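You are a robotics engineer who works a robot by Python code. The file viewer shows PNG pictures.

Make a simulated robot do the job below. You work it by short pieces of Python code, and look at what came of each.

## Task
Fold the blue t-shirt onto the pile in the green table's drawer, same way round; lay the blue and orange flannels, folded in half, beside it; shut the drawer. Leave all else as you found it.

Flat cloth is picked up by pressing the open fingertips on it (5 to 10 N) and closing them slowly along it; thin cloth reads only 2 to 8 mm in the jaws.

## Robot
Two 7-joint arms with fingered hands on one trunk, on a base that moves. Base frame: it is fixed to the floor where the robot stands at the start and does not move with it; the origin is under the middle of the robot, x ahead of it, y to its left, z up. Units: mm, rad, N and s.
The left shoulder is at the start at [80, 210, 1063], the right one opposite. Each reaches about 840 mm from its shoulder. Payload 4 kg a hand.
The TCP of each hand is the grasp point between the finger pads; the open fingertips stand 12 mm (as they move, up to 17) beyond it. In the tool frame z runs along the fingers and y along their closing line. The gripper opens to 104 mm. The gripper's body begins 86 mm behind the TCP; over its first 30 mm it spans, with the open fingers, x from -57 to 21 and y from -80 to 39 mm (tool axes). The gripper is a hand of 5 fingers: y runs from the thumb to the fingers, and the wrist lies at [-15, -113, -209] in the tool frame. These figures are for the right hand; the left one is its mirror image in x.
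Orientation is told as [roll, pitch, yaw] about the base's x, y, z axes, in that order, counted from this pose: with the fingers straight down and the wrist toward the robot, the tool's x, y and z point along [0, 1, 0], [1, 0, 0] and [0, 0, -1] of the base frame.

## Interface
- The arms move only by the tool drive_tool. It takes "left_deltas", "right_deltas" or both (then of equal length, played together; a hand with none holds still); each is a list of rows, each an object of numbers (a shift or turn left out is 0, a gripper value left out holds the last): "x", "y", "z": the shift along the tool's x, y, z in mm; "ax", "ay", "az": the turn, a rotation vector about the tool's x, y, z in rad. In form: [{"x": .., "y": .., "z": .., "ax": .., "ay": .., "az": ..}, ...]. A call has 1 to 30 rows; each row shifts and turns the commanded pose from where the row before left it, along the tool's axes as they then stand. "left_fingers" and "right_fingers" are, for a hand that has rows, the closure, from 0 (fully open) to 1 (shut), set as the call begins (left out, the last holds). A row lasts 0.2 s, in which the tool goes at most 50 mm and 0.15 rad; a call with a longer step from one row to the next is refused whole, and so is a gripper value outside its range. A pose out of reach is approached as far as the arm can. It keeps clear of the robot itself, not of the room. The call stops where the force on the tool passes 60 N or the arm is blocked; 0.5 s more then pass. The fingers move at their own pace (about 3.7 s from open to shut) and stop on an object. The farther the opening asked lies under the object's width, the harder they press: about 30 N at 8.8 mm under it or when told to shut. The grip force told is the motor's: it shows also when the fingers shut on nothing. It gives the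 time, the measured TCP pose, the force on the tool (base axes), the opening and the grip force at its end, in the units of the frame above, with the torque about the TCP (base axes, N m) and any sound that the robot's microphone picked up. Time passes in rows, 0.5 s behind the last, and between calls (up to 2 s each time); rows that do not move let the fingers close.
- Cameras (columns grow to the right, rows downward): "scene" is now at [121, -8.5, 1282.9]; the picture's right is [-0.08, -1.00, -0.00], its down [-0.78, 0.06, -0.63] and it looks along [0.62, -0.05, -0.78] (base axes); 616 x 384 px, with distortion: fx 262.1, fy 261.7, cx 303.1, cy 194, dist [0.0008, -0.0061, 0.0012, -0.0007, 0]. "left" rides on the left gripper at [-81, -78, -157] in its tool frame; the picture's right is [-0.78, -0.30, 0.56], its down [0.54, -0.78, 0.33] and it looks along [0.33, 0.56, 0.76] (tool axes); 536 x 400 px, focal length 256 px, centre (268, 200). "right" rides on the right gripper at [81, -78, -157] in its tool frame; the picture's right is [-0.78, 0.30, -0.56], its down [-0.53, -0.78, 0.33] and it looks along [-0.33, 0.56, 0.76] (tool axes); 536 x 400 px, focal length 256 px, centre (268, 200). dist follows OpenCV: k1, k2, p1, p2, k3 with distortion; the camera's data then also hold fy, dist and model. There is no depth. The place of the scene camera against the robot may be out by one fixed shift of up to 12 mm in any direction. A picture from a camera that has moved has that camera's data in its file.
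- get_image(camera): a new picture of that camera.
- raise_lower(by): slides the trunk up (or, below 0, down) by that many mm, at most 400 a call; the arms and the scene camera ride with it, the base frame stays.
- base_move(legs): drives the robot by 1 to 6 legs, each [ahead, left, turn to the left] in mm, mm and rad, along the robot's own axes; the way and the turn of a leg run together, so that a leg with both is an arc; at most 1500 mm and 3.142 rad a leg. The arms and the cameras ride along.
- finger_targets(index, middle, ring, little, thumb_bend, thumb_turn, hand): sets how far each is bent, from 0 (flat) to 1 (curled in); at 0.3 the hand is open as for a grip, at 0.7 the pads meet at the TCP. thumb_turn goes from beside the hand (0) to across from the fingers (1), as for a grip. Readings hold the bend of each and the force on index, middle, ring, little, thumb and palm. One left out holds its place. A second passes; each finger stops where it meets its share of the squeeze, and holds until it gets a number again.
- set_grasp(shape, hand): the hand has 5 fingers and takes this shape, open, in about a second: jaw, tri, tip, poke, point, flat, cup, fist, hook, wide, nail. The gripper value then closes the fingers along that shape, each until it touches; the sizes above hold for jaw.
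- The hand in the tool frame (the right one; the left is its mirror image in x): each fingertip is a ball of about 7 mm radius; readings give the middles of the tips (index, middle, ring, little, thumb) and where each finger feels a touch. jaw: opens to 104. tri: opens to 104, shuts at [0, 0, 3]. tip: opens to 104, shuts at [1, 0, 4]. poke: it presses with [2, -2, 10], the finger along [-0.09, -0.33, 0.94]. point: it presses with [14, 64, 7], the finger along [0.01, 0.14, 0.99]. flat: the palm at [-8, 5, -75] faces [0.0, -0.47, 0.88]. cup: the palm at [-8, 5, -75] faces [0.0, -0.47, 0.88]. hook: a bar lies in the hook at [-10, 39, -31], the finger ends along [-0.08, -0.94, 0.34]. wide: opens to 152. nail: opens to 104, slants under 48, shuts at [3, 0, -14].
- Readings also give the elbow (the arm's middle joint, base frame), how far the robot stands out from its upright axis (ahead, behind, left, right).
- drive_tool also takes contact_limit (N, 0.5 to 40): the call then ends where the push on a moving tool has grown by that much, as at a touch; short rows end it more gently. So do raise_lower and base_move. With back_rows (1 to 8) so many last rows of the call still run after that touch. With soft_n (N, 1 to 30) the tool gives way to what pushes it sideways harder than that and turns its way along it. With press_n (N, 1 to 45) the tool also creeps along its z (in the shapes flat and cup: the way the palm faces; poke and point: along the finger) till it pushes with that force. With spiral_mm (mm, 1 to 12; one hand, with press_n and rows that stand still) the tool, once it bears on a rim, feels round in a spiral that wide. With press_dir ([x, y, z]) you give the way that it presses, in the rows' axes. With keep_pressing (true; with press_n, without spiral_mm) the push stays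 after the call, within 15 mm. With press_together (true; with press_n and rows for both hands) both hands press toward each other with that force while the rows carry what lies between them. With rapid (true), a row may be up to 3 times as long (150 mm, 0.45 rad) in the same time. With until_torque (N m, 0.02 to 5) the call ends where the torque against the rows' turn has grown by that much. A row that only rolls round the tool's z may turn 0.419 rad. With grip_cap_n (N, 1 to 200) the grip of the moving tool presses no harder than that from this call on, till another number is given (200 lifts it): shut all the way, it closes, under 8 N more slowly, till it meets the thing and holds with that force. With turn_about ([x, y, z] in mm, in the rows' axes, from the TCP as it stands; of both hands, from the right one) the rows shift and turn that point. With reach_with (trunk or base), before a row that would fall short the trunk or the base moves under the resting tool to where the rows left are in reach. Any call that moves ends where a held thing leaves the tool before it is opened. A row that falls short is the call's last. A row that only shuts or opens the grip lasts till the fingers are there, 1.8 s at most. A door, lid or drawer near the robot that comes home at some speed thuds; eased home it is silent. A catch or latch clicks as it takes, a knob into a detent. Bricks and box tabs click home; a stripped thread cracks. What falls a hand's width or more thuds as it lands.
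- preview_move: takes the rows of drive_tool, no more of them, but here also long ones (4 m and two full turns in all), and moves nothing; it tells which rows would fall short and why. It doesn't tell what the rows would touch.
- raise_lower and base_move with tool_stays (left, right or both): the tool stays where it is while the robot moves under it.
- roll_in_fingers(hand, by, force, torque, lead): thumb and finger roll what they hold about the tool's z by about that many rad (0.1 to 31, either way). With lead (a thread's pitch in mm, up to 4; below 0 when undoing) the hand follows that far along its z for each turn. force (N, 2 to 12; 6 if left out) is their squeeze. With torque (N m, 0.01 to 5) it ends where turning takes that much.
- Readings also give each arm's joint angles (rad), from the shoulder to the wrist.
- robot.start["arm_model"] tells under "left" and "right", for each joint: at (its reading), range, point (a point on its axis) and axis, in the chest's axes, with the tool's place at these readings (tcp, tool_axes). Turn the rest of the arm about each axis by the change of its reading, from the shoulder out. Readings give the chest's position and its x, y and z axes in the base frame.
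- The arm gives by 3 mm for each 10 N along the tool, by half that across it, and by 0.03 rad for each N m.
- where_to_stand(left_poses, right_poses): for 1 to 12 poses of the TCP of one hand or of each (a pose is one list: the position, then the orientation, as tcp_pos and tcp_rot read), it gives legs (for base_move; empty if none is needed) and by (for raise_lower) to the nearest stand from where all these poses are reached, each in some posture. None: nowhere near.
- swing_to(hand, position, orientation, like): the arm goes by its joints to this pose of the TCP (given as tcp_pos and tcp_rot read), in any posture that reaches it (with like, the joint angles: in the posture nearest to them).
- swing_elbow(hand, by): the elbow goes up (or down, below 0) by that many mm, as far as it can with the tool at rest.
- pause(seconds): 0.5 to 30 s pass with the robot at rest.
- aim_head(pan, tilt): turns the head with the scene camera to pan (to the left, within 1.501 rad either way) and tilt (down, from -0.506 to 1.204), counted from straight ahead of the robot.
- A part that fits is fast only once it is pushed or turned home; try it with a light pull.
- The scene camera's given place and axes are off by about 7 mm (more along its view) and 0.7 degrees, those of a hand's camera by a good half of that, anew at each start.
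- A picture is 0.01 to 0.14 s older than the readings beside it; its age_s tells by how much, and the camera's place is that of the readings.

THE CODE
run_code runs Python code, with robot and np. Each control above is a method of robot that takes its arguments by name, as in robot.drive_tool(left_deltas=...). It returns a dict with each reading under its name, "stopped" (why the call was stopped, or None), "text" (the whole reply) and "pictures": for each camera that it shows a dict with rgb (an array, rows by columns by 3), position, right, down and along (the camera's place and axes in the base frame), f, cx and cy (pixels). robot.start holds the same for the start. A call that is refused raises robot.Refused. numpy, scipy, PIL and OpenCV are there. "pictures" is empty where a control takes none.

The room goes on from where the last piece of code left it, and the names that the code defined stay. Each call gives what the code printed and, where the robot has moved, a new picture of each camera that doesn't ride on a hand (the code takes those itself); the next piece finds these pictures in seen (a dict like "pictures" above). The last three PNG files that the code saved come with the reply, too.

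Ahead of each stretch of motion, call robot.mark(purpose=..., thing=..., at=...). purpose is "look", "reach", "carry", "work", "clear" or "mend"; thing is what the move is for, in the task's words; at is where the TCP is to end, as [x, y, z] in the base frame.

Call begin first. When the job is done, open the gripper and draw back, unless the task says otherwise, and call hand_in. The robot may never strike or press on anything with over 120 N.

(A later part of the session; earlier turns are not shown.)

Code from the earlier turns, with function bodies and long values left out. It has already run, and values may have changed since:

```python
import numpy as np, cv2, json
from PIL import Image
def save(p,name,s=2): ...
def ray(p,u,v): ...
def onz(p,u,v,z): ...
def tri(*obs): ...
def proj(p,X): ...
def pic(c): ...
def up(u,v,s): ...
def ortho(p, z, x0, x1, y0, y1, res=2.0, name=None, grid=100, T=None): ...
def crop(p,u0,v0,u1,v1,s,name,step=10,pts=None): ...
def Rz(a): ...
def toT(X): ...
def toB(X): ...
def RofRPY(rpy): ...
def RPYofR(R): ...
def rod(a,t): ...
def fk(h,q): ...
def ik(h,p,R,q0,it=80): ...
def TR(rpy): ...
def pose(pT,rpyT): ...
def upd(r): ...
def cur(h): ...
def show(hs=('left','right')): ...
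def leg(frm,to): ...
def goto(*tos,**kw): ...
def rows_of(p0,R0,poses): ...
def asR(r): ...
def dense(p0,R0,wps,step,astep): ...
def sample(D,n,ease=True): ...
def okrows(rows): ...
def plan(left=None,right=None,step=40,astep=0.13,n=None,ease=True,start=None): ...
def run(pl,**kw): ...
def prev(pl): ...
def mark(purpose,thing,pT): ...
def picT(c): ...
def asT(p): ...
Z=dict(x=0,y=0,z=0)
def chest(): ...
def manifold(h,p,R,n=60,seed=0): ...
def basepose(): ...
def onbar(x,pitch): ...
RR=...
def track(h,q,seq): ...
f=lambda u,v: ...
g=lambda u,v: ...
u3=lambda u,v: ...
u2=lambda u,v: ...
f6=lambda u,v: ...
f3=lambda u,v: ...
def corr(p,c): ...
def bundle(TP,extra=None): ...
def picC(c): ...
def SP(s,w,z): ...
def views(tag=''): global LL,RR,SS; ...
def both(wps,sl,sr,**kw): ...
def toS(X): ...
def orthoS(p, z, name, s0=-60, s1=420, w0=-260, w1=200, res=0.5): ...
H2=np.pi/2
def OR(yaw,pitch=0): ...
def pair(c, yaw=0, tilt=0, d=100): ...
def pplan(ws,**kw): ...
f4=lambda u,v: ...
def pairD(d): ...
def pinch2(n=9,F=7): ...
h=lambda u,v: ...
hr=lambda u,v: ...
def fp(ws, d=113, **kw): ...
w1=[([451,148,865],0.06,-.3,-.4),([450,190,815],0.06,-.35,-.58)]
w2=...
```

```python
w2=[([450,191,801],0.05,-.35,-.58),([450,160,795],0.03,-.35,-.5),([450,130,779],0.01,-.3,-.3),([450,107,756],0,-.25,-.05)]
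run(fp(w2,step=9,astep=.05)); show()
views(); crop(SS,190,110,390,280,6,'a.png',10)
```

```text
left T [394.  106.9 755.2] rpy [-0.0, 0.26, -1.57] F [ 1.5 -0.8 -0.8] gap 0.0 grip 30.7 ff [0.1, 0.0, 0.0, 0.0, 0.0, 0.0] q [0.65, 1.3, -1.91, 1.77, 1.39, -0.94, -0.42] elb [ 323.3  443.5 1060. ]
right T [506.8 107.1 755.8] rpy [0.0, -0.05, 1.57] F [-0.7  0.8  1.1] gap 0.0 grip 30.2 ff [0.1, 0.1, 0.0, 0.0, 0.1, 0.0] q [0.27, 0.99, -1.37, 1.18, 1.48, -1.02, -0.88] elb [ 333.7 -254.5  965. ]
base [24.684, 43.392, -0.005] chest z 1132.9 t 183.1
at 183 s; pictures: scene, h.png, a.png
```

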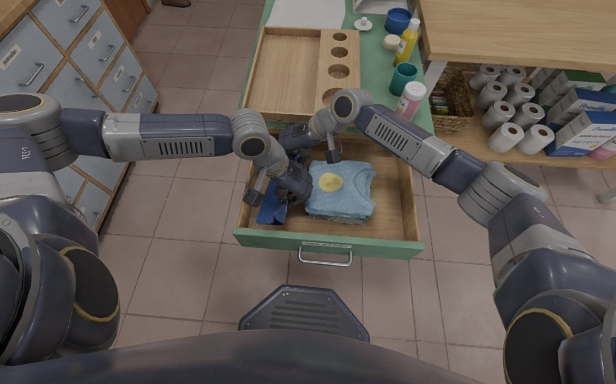

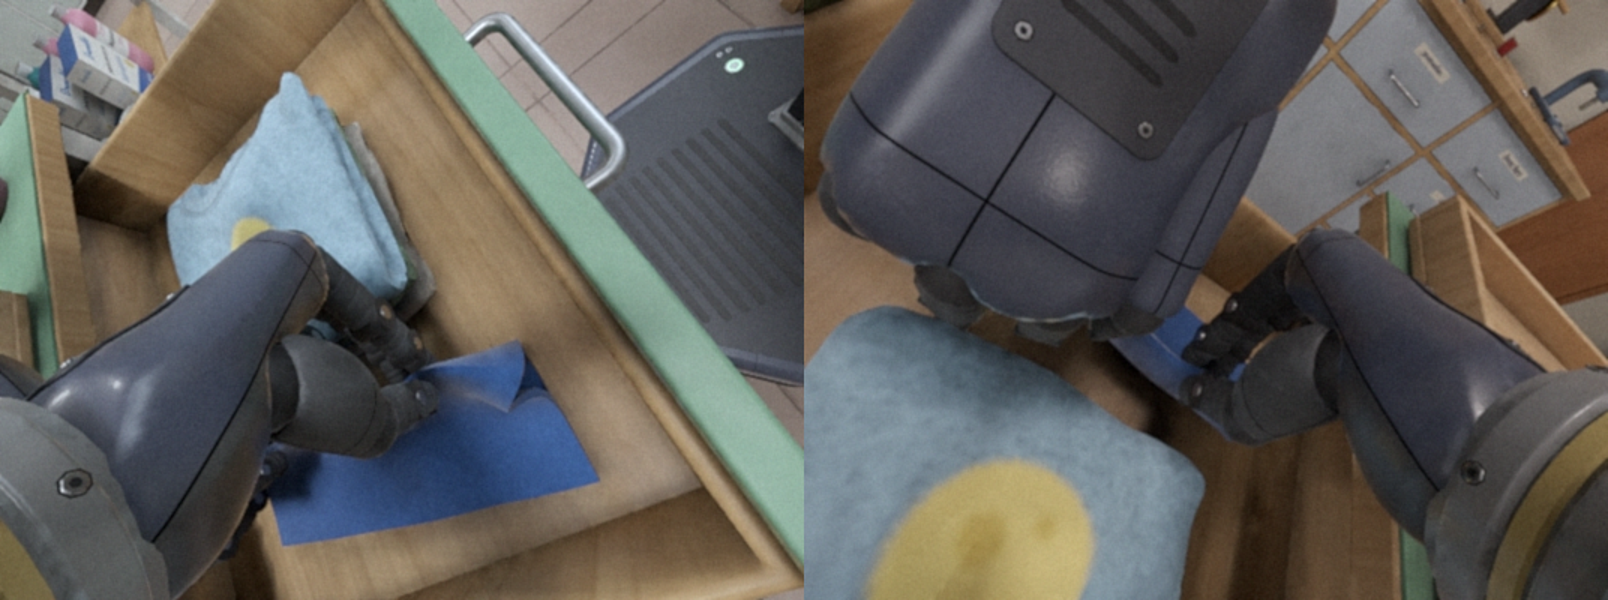

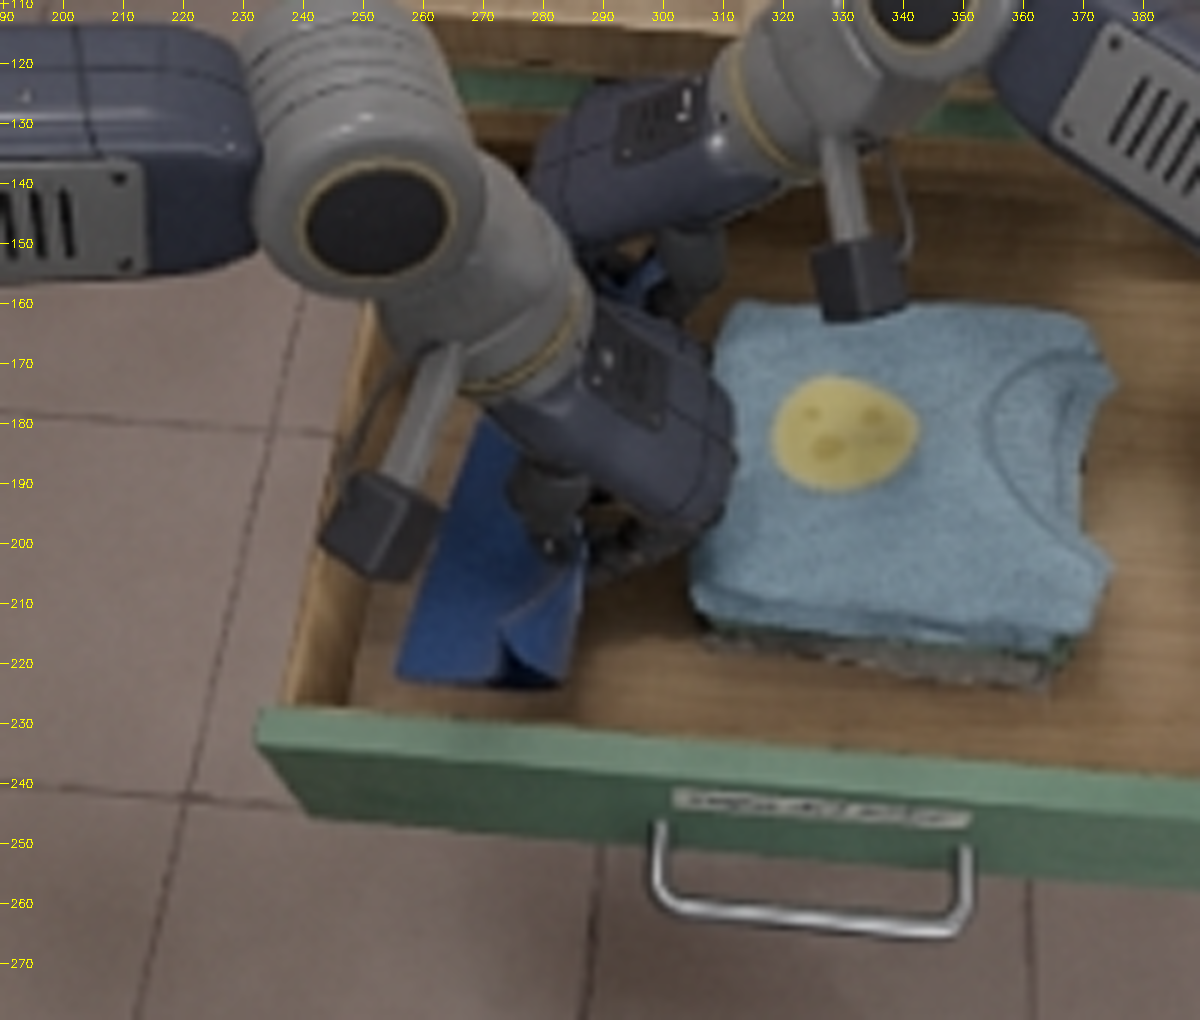

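```python
print('edge N',tri((SS,255.5,222),(LL,*h(599,481))),'edge F',onz(LL,*h(283,545),702))
print('crest',tri((SS,272.5,214),(LL,*h(508,411))))
print('bulge',tri((SS,283.5,223),(LL,*h(519,343))))
print(onz(SS,270,180,702),onz(SS,272,223,702))
crop(LL,160,180,430,400,4,'a.png',20);crop(RR,130,170,340,340,5,'b.png',20);
```

```text
edge N (array([358.2, 197.6, 679.5]), [0.4, 0.4]) edge F [573.8 157.4 702. ]
crest (array([370.4, 146.4, 722. ]), [2.8, 2.8])
bulge (array([350.2, 117.4, 713.9]), [1.1, 1.1])
[478.2 172.9 702. ] [351.  149.1 702. ]
at 183 s; pictures: a.png, b.png
```

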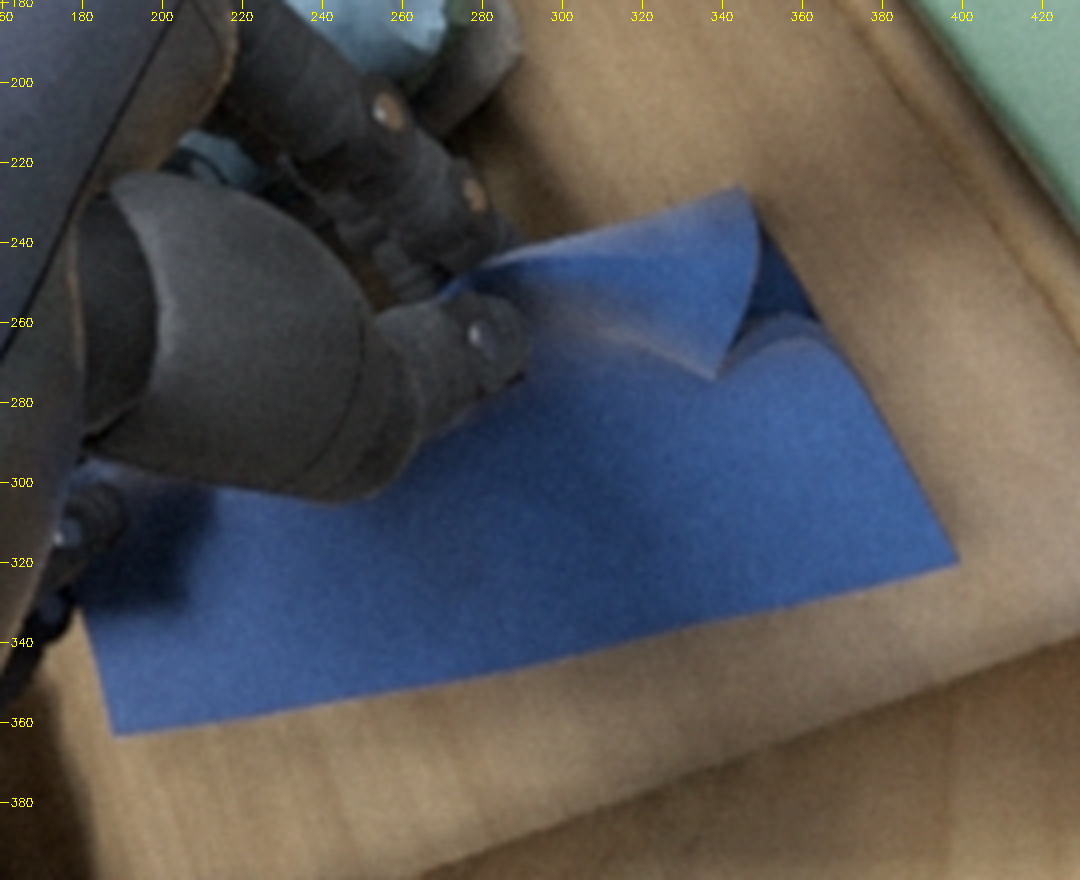

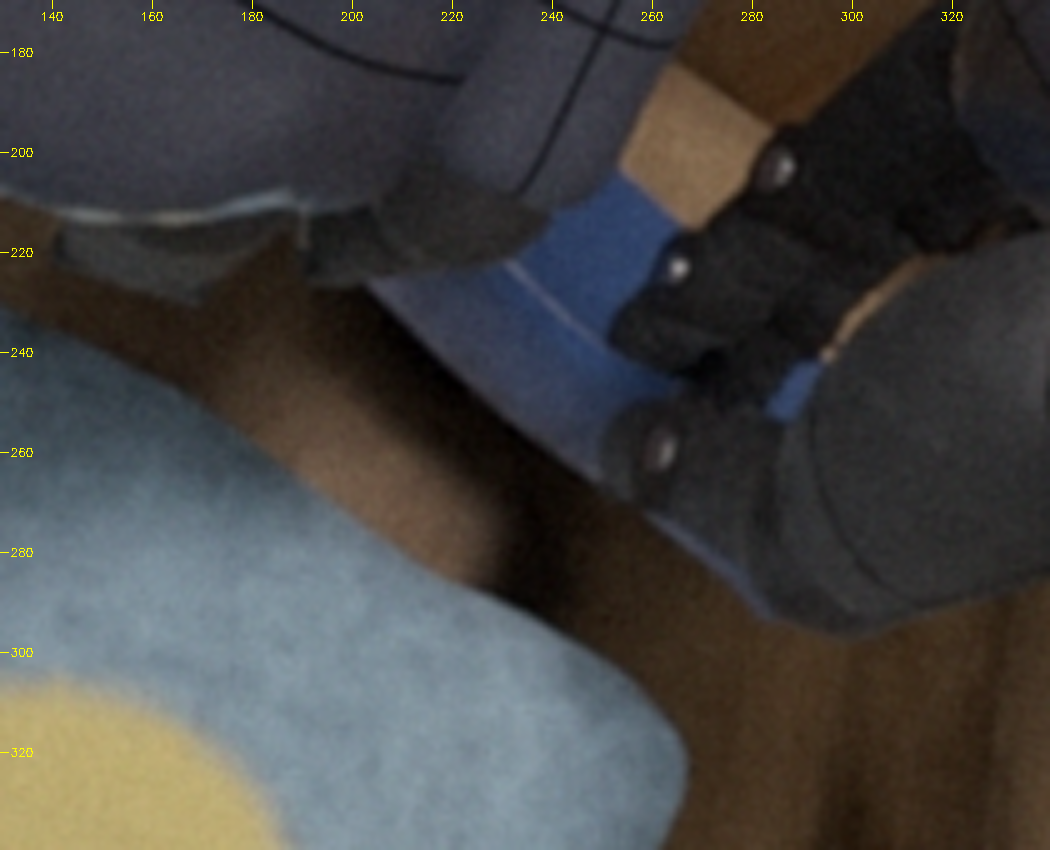

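```python
w3=[([449,115,744],0.10,-.2,-.08),([448,119,730],0.13,-.15,-.05)]
run(fp(w3,step=6,astep=.03)); show()
views(); crop(SS,190,110,390,280,6,'a.png',10)
Image.fromarray(np.hstack([ortho(q,703,310,620,30,240,0.4,None,50) for q in (SS,LL,RR)])).save('b.png')
```

```text
left T [392.2 112.3 731.4] rpy [0.01, 0.15, -1.44] F [1.1 0.5 1.4] gap 0.0 grip 30.0 ff [0.1, 0.0, 0.1, 0.1, 0.0, 0.0] q [0.79, 1.21, -1.98, 1.79, 1.28, -0.8, -0.39] elb [ 289.9  466.  1034. ]
right T [502.9 128.  733.3] rpy [0.0, -0.06, 1.7] F [-3.8  3.2  7. ] gap 0.0 grip 30.2 ff [0.0, 0.0, 0.0, 0.0, 0.0, 0.0] q [0.15, 0.98, -1.32, 1.01, 1.56, -1.05, -1.09] elb [ 340.5 -223.8  962. ]
base [23.692, 43.825, -0.005] chest z 1133.0 t 185.0
at 185 s; pictures: scene, h.png, a.png, b.png
```

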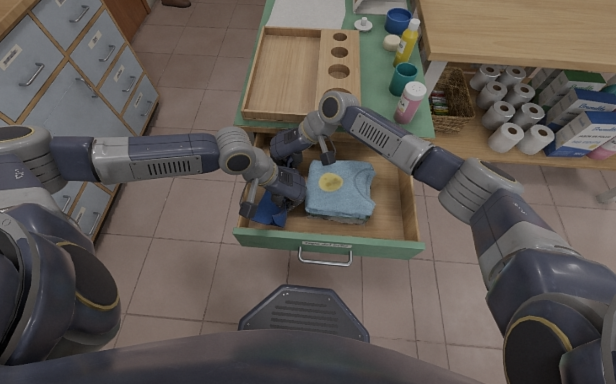

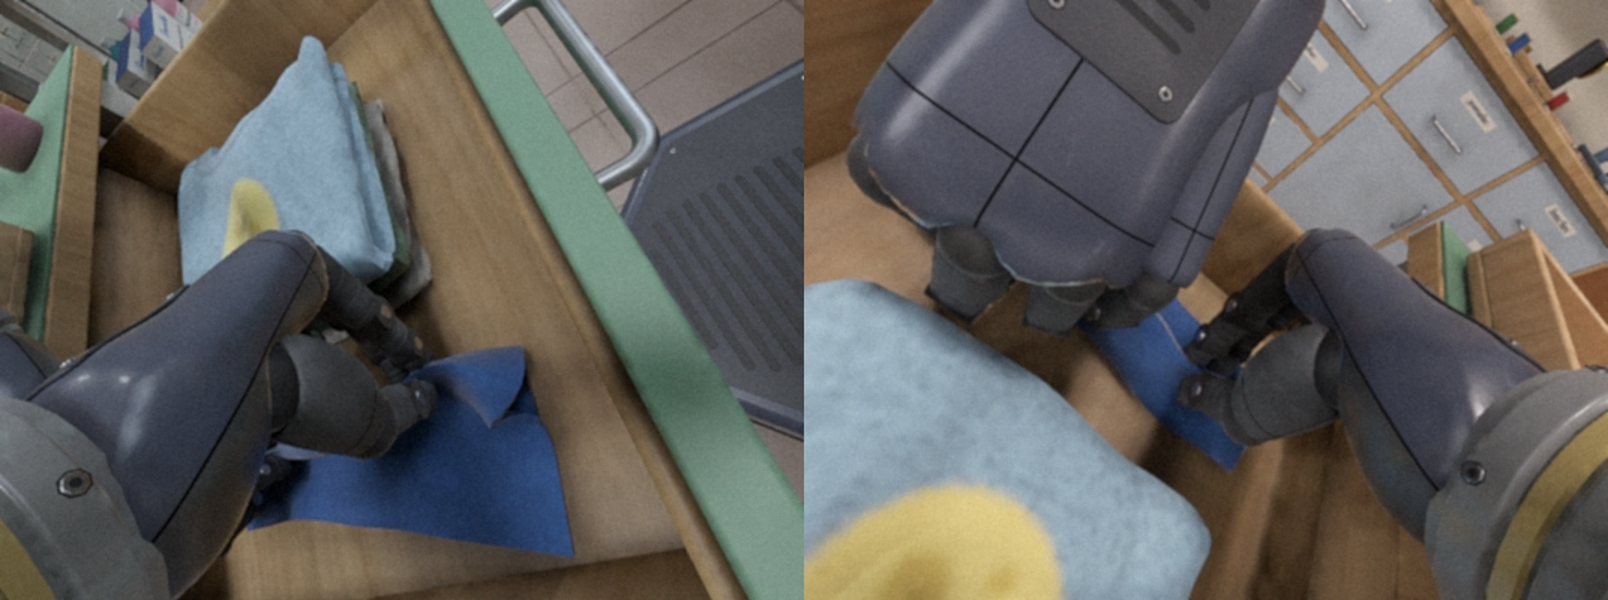

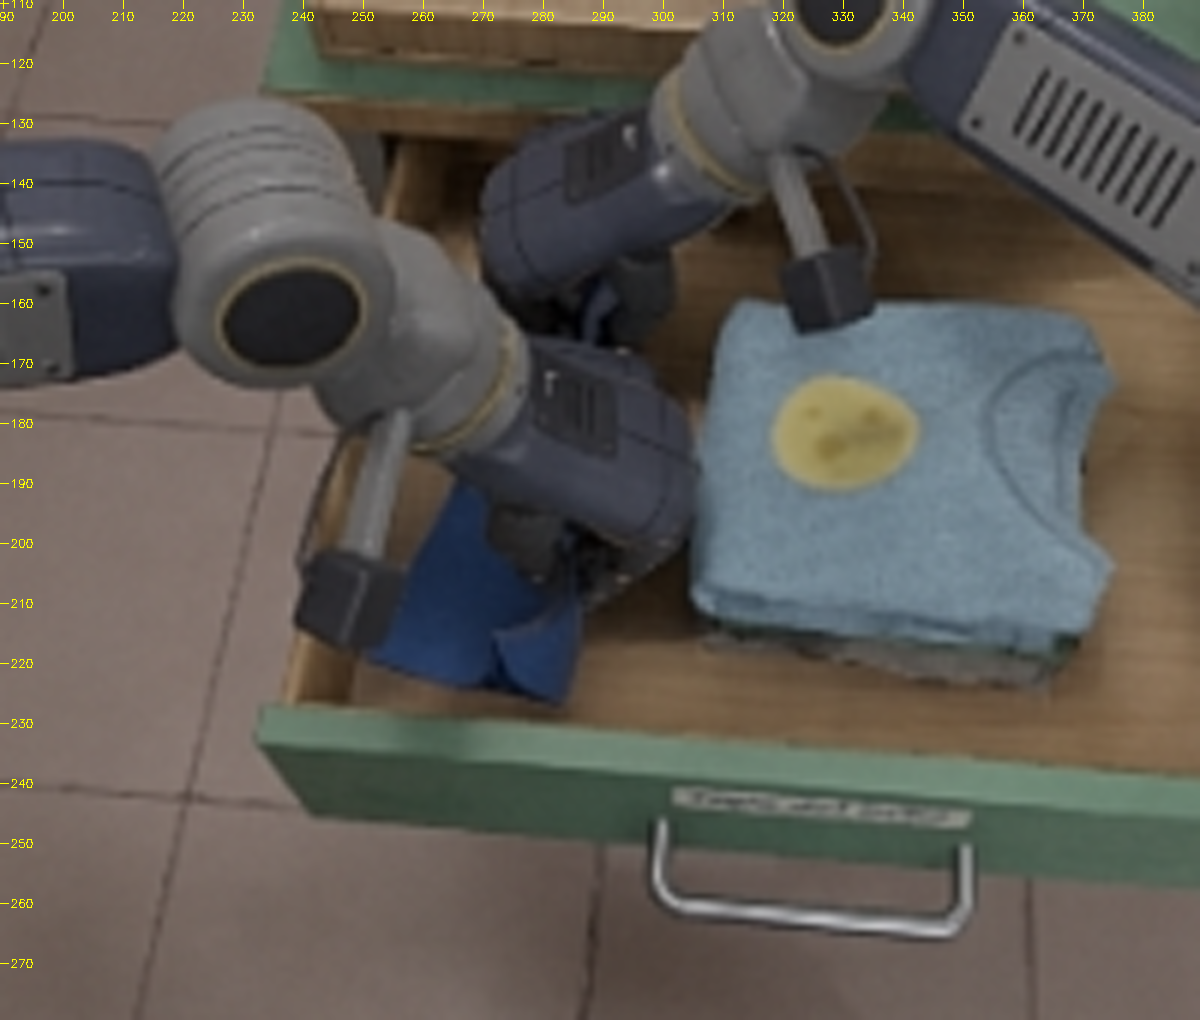

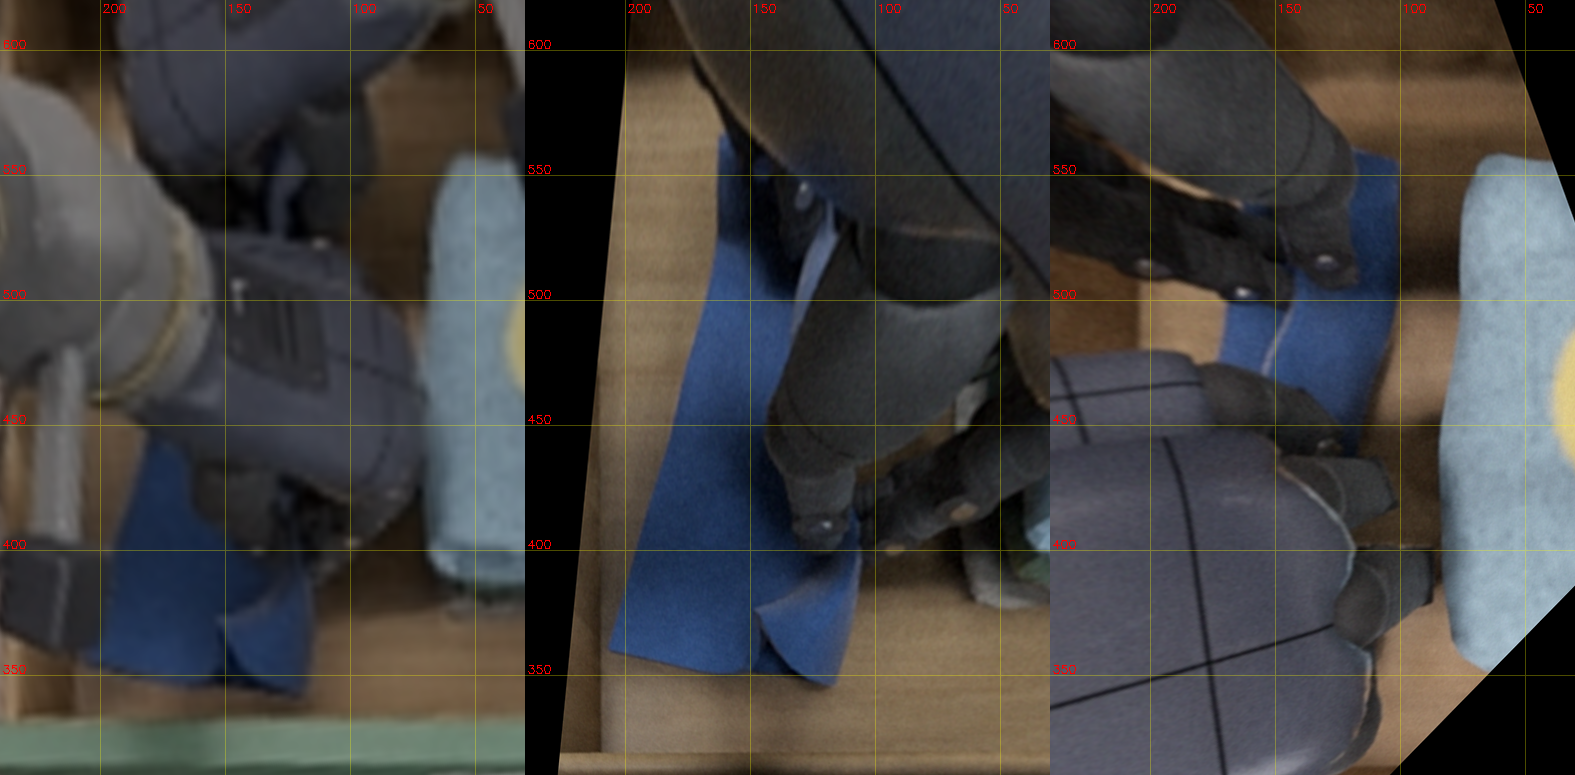

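```python
mark('mend','blue flannel',[440,115,730])
def fq(ws,xl,xr,**kw):
    # (y left, y right, z, tilt left, tilt right, extra yaw left)
    return plan(left=[([xl,w[0],w[2]],OR(-H2+w[5],-w[3])) for w in ws],right=[([xr,w[1],w[2]],OR(H2,w[4])) for w in ws],**kw)
w4=[(135,148,772,-.2,-.2,.15),(178,190,812,-.25,-.45,.25),(200,214,816,-.25,-.55,.3)]
w5=[(200,214,799,-.25,-.55,.3),(186,198,784,-.25,-.5,.3),(162,172,763,-.25,-.38,.3),(136,145,743,-.2,-.2,.3),(110,119,728,-.15,-.05,.3)]
prev(fq(w4+w5,382,495,step=25))
run(fq(w4,382,495,step=14,astep=.07)); show()
views(); crop(SS,190,110,390,280,6,'a.png',10)
```

```text
12 rows: every row is in reach
left fingertips at the last pose, as now bent (base frame): [[390.0, 38.0, 723.0], [403.0, 40.0, 722.0], [423.0, 45.0, 726.0], [437.0, 43.0, 740.0], [395.0, 53.0, 726.0]]
right fingertips at the last pose, as now bent (base frame): [[502.0, 33.0, 721.0], [519.0, 30.0, 720.0], [536.0, 24.0, 725.0], [550.0, 23.0, 738.0], [505.0, 15.0, 721.0]]
left T [382.5 199.9 815.1] rpy [-0.01, 0.25, -1.28] F [ 3.7 -1.1 -0.7] gap 0.0 grip 29.4 ff [0.0, 0.0, 0.0, 0.0, 0.1, 0.1] q [1.04, 1.46, -1.85, 2.0, 1.47, -0.99, -0.31] elb [ 238.8  518.8 1104. ]
right T [495.2 213.7 813. ] rpy [-0.0, -0.54, 1.57] F [-4.1  1.4  1.1] gap 0.0 grip 29.9 ff [0.0, 0.0, 0.0, 0.0, 0.0, 0.1] q [0.14, 0.81, -1.1, 1.13, 1.76, -0.85, -1.22] elb [ 307.5 -215.5  919. ]
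base [24.185, 43.913, -0.005] chest z 1132.1 t 187.6
at 188 s; pictures: scene, h.png, a.png
```

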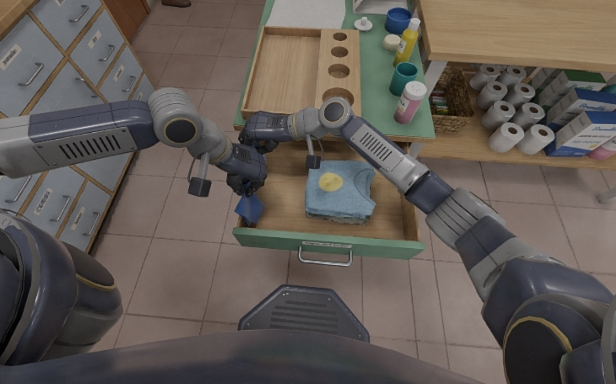

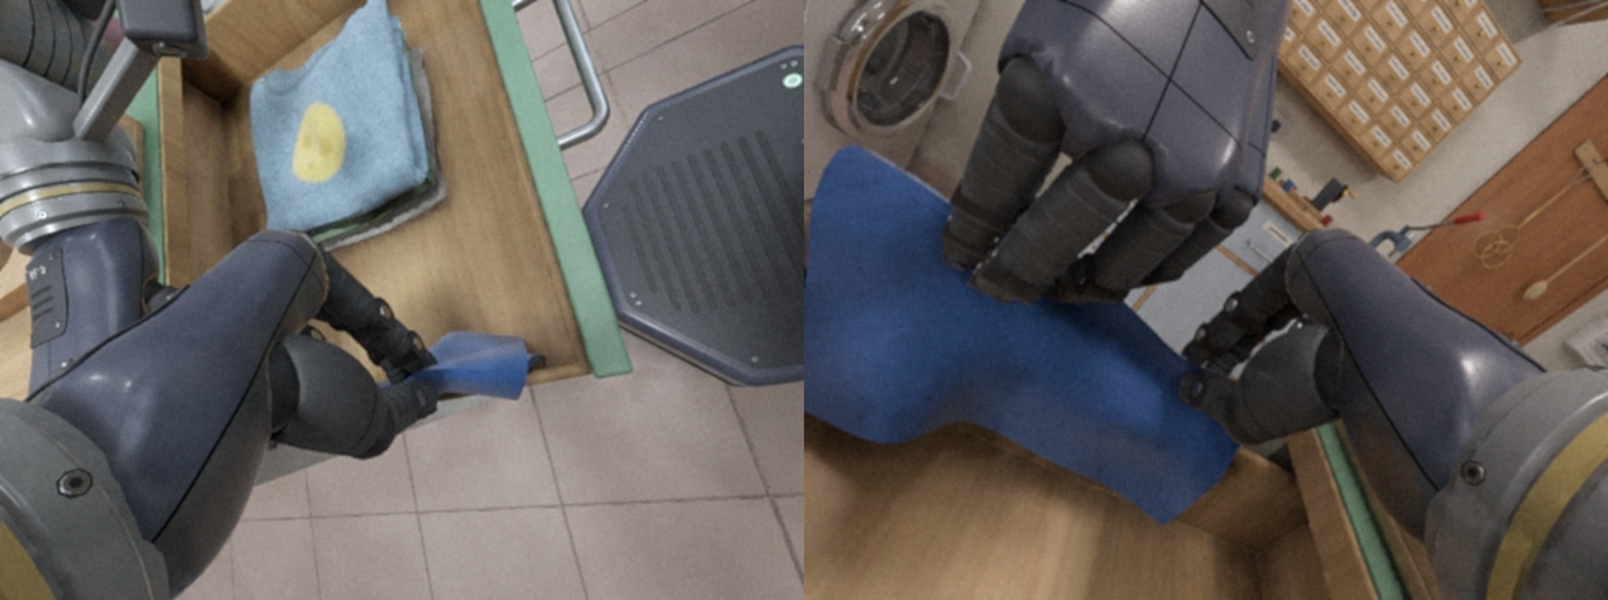

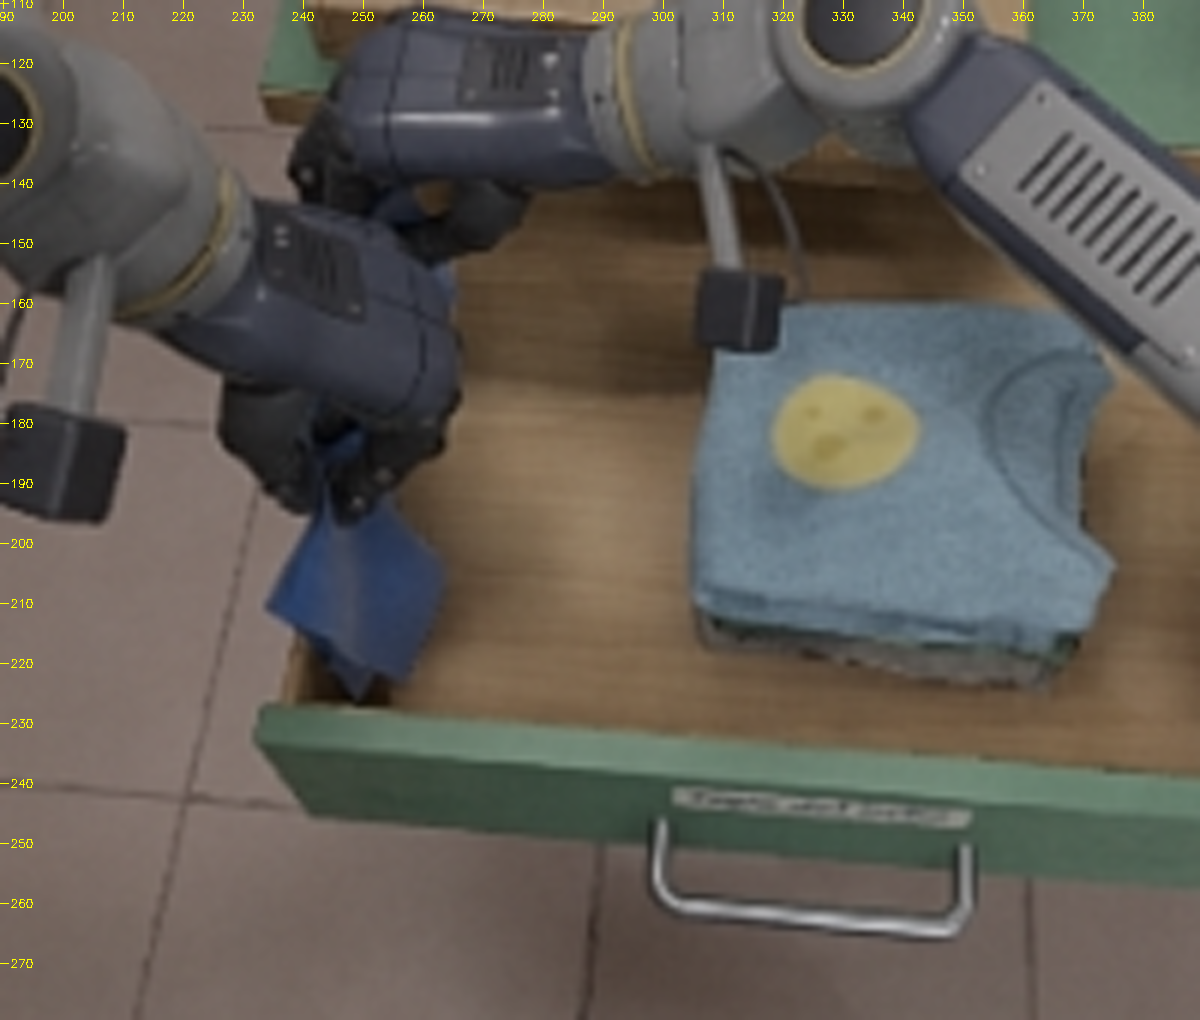

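```python
w5=[(198,212,799,-.25,-.55,.3),(182,196,785,-.25,-.5,.3),(158,170,765,-.25,-.38,.3),(133,143,744,-.2,-.2,.3),(110,119,728,-.15,-.05,.3)]
run(fq(w5,382,495,step=9,astep=.05)); show()
views(); crop(SS,190,110,390,280,6,'a.png',10)
Image.fromarray(np.hstack([ortho(q,703,310,620,30,240,0.4,None,50) for q in (SS,LL,RR)])).save('b.png')
```

```text
left T [382.3 109.5 728. ] rpy [-0.01, 0.15, -1.27] F [ 3.1  0.4 -0.4] gap 0.0 grip 30.0 ff [0.0, 0.0, 0.1, 0.0, 0.0, 0.0] q [0.82, 1.17, -2.01, 1.85, 1.1, -0.8, -0.1] elb [ 280.2  469.3 1024. ]
right T [494.8 118.9 728.1] rpy [-0.0, -0.05, 1.56] F [-2.   2.8 -0.3] gap 0.0 grip 30.2 ff [0.0, 0.0, 0.0, 0.0, 0.1, 0.0] q [0.25, 0.93, -1.38, 1.16, 1.43, -0.96, -0.88] elb [ 326.2 -246.7  950. ]
base [24.371, 43.438, -0.005] chest z 1132.2 t 192.2
at 192 s; pictures: scene, h.png, a.png, b.png
```

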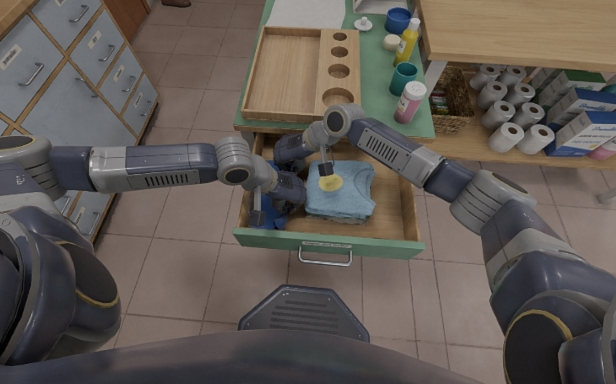

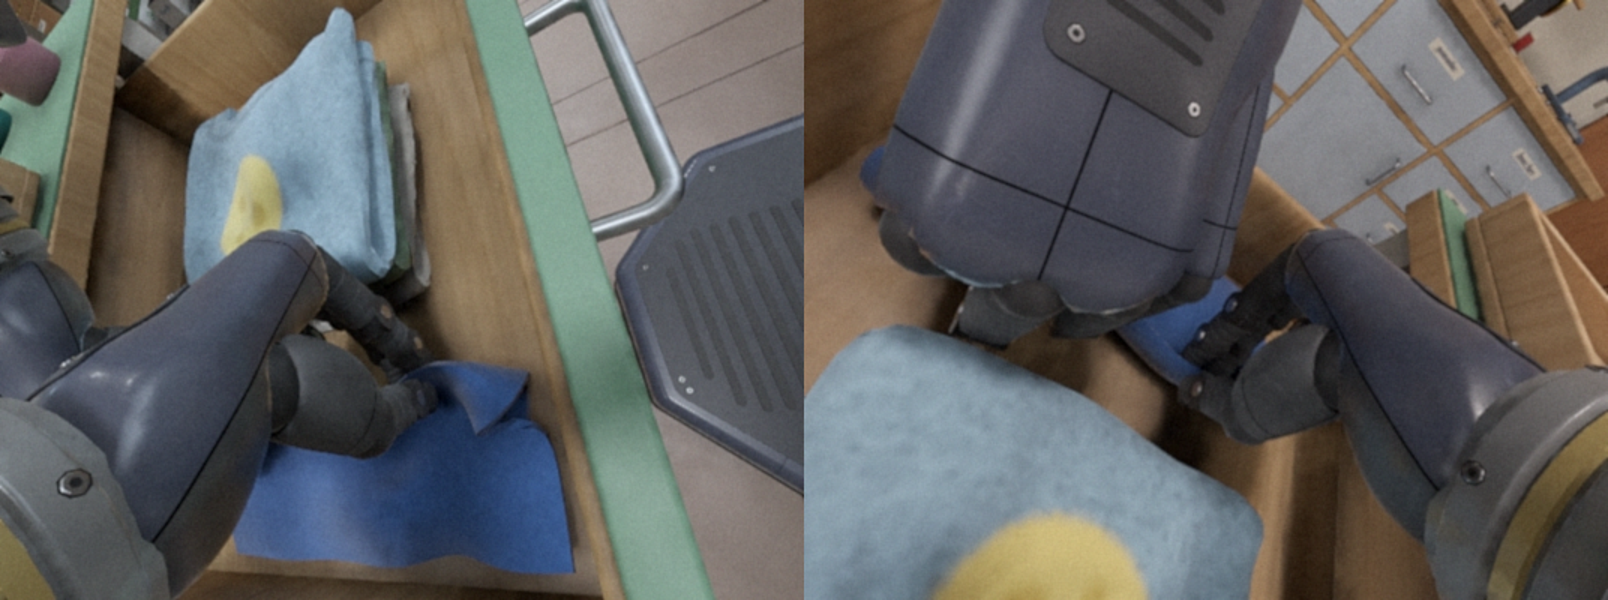

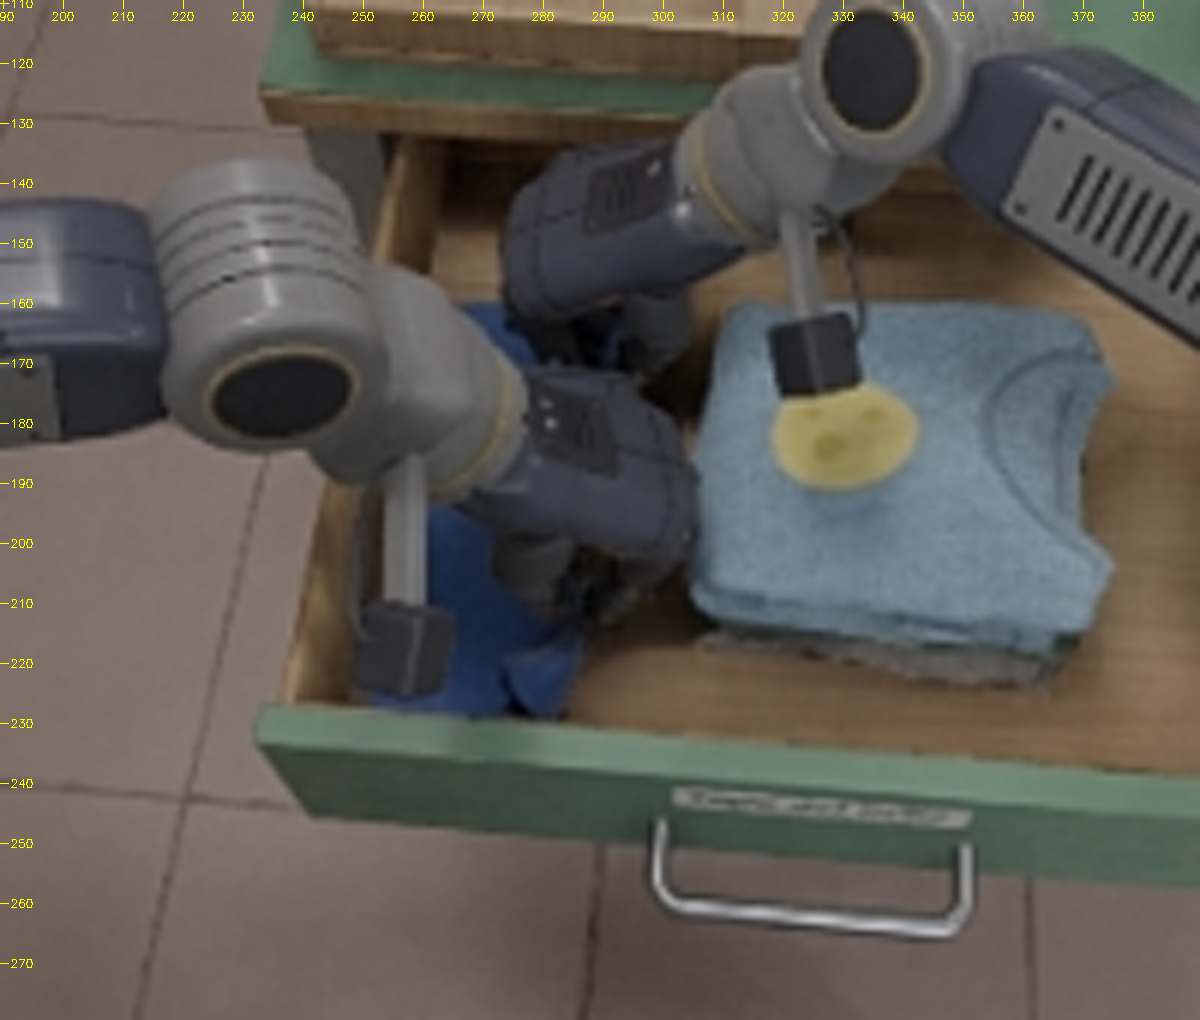

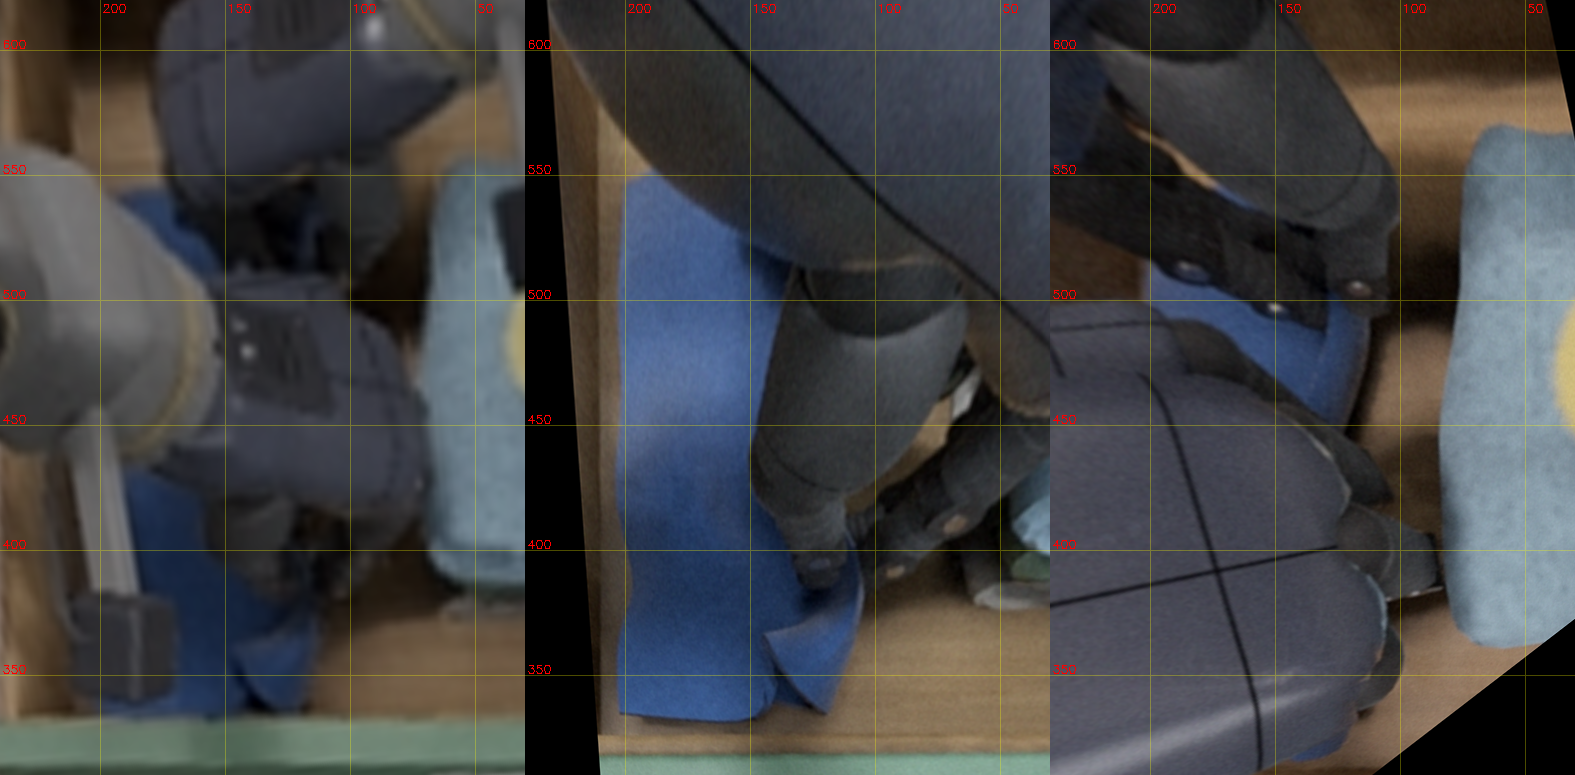

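```python
mark('clear','blue flannel',[382,110,830])
upd(robot.drive_tool(left_deltas=[Z],right_deltas=[Z],left_fingers=0.8,right_fingers=0.8)); show()
views(); Image.open('h.png').save('h0.png')
wl=[([382,108,745],OR(-H2+.3,.15)),([382,104,775],OR(-H2+.3,.1)),([385,125,830],OR(-H2+.45,0))]
wr=[([495,117,745],OR(H2,-.05)),([495,108,775],OR(H2,0)),([490,60,850],OR(H2-.2,0))]
run(plan(left=wl,right=wr,step=16)); show()
views(); crop(SS,190,110,390,280,6,'a.png',10)
```

```text
left T [381.8 109.  728.1] rpy [0.0, 0.15, -1.27] F [-0.   1.7 -0.5] gap 22.1 grip 0.0 ff [0.0, 0.1, 0.0, 0.0, 0.0, 0.0] q [0.83, 1.17, -2.01, 1.86, 1.09, -0.8, -0.09] elb [ 280.2  469.3 1023. ]
right T [495.2 118.7 727.7] rpy [-0.0, -0.05, 1.57] F [0.5 2.2 0.5] gap 19.8 grip 0.1 ff [0.0, 0.0, 0.1, 0.0, 0.0, 0.0] q [0.25, 0.93, -1.38, 1.16, 1.43, -0.96, -0.88] elb [ 326.2 -246.7  951. ]
base [24.469, 43.456, -0.005] chest z 1132.2 t 193.7
left T [385.2 124.8 830.2] rpy [-0.0, 0.0, -1.12] F [-0.3 -0.4 -1.1] gap 21.8 grip 0.0 ff [0.0, 0.0, 0.0, 0.0, 0.0, 0.0] q [1.04, 1.3, -1.83, 2.1, 1.2, -0.85, 0.0] elb [ 235.1  511.1 1056. ]
right T [491.   60.  849.3] rpy [0.0, -0.0, 1.37] F [0.2 1.9 0.7] gap 19.8 grip 0.0 ff [0.0, 0.0, 0.1, 0.0, 0.0, 0.0] q [0.47, 1.12, -1.36, 1.54, 1.37, -1.15, -0.44] elb [ 329.  -308.1  997. ]
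base [24.156, 43.502, -0.005] chest z 1133.0 t 196.2
at 196 s; pictures: scene, h0.png, h.png, a.png
```

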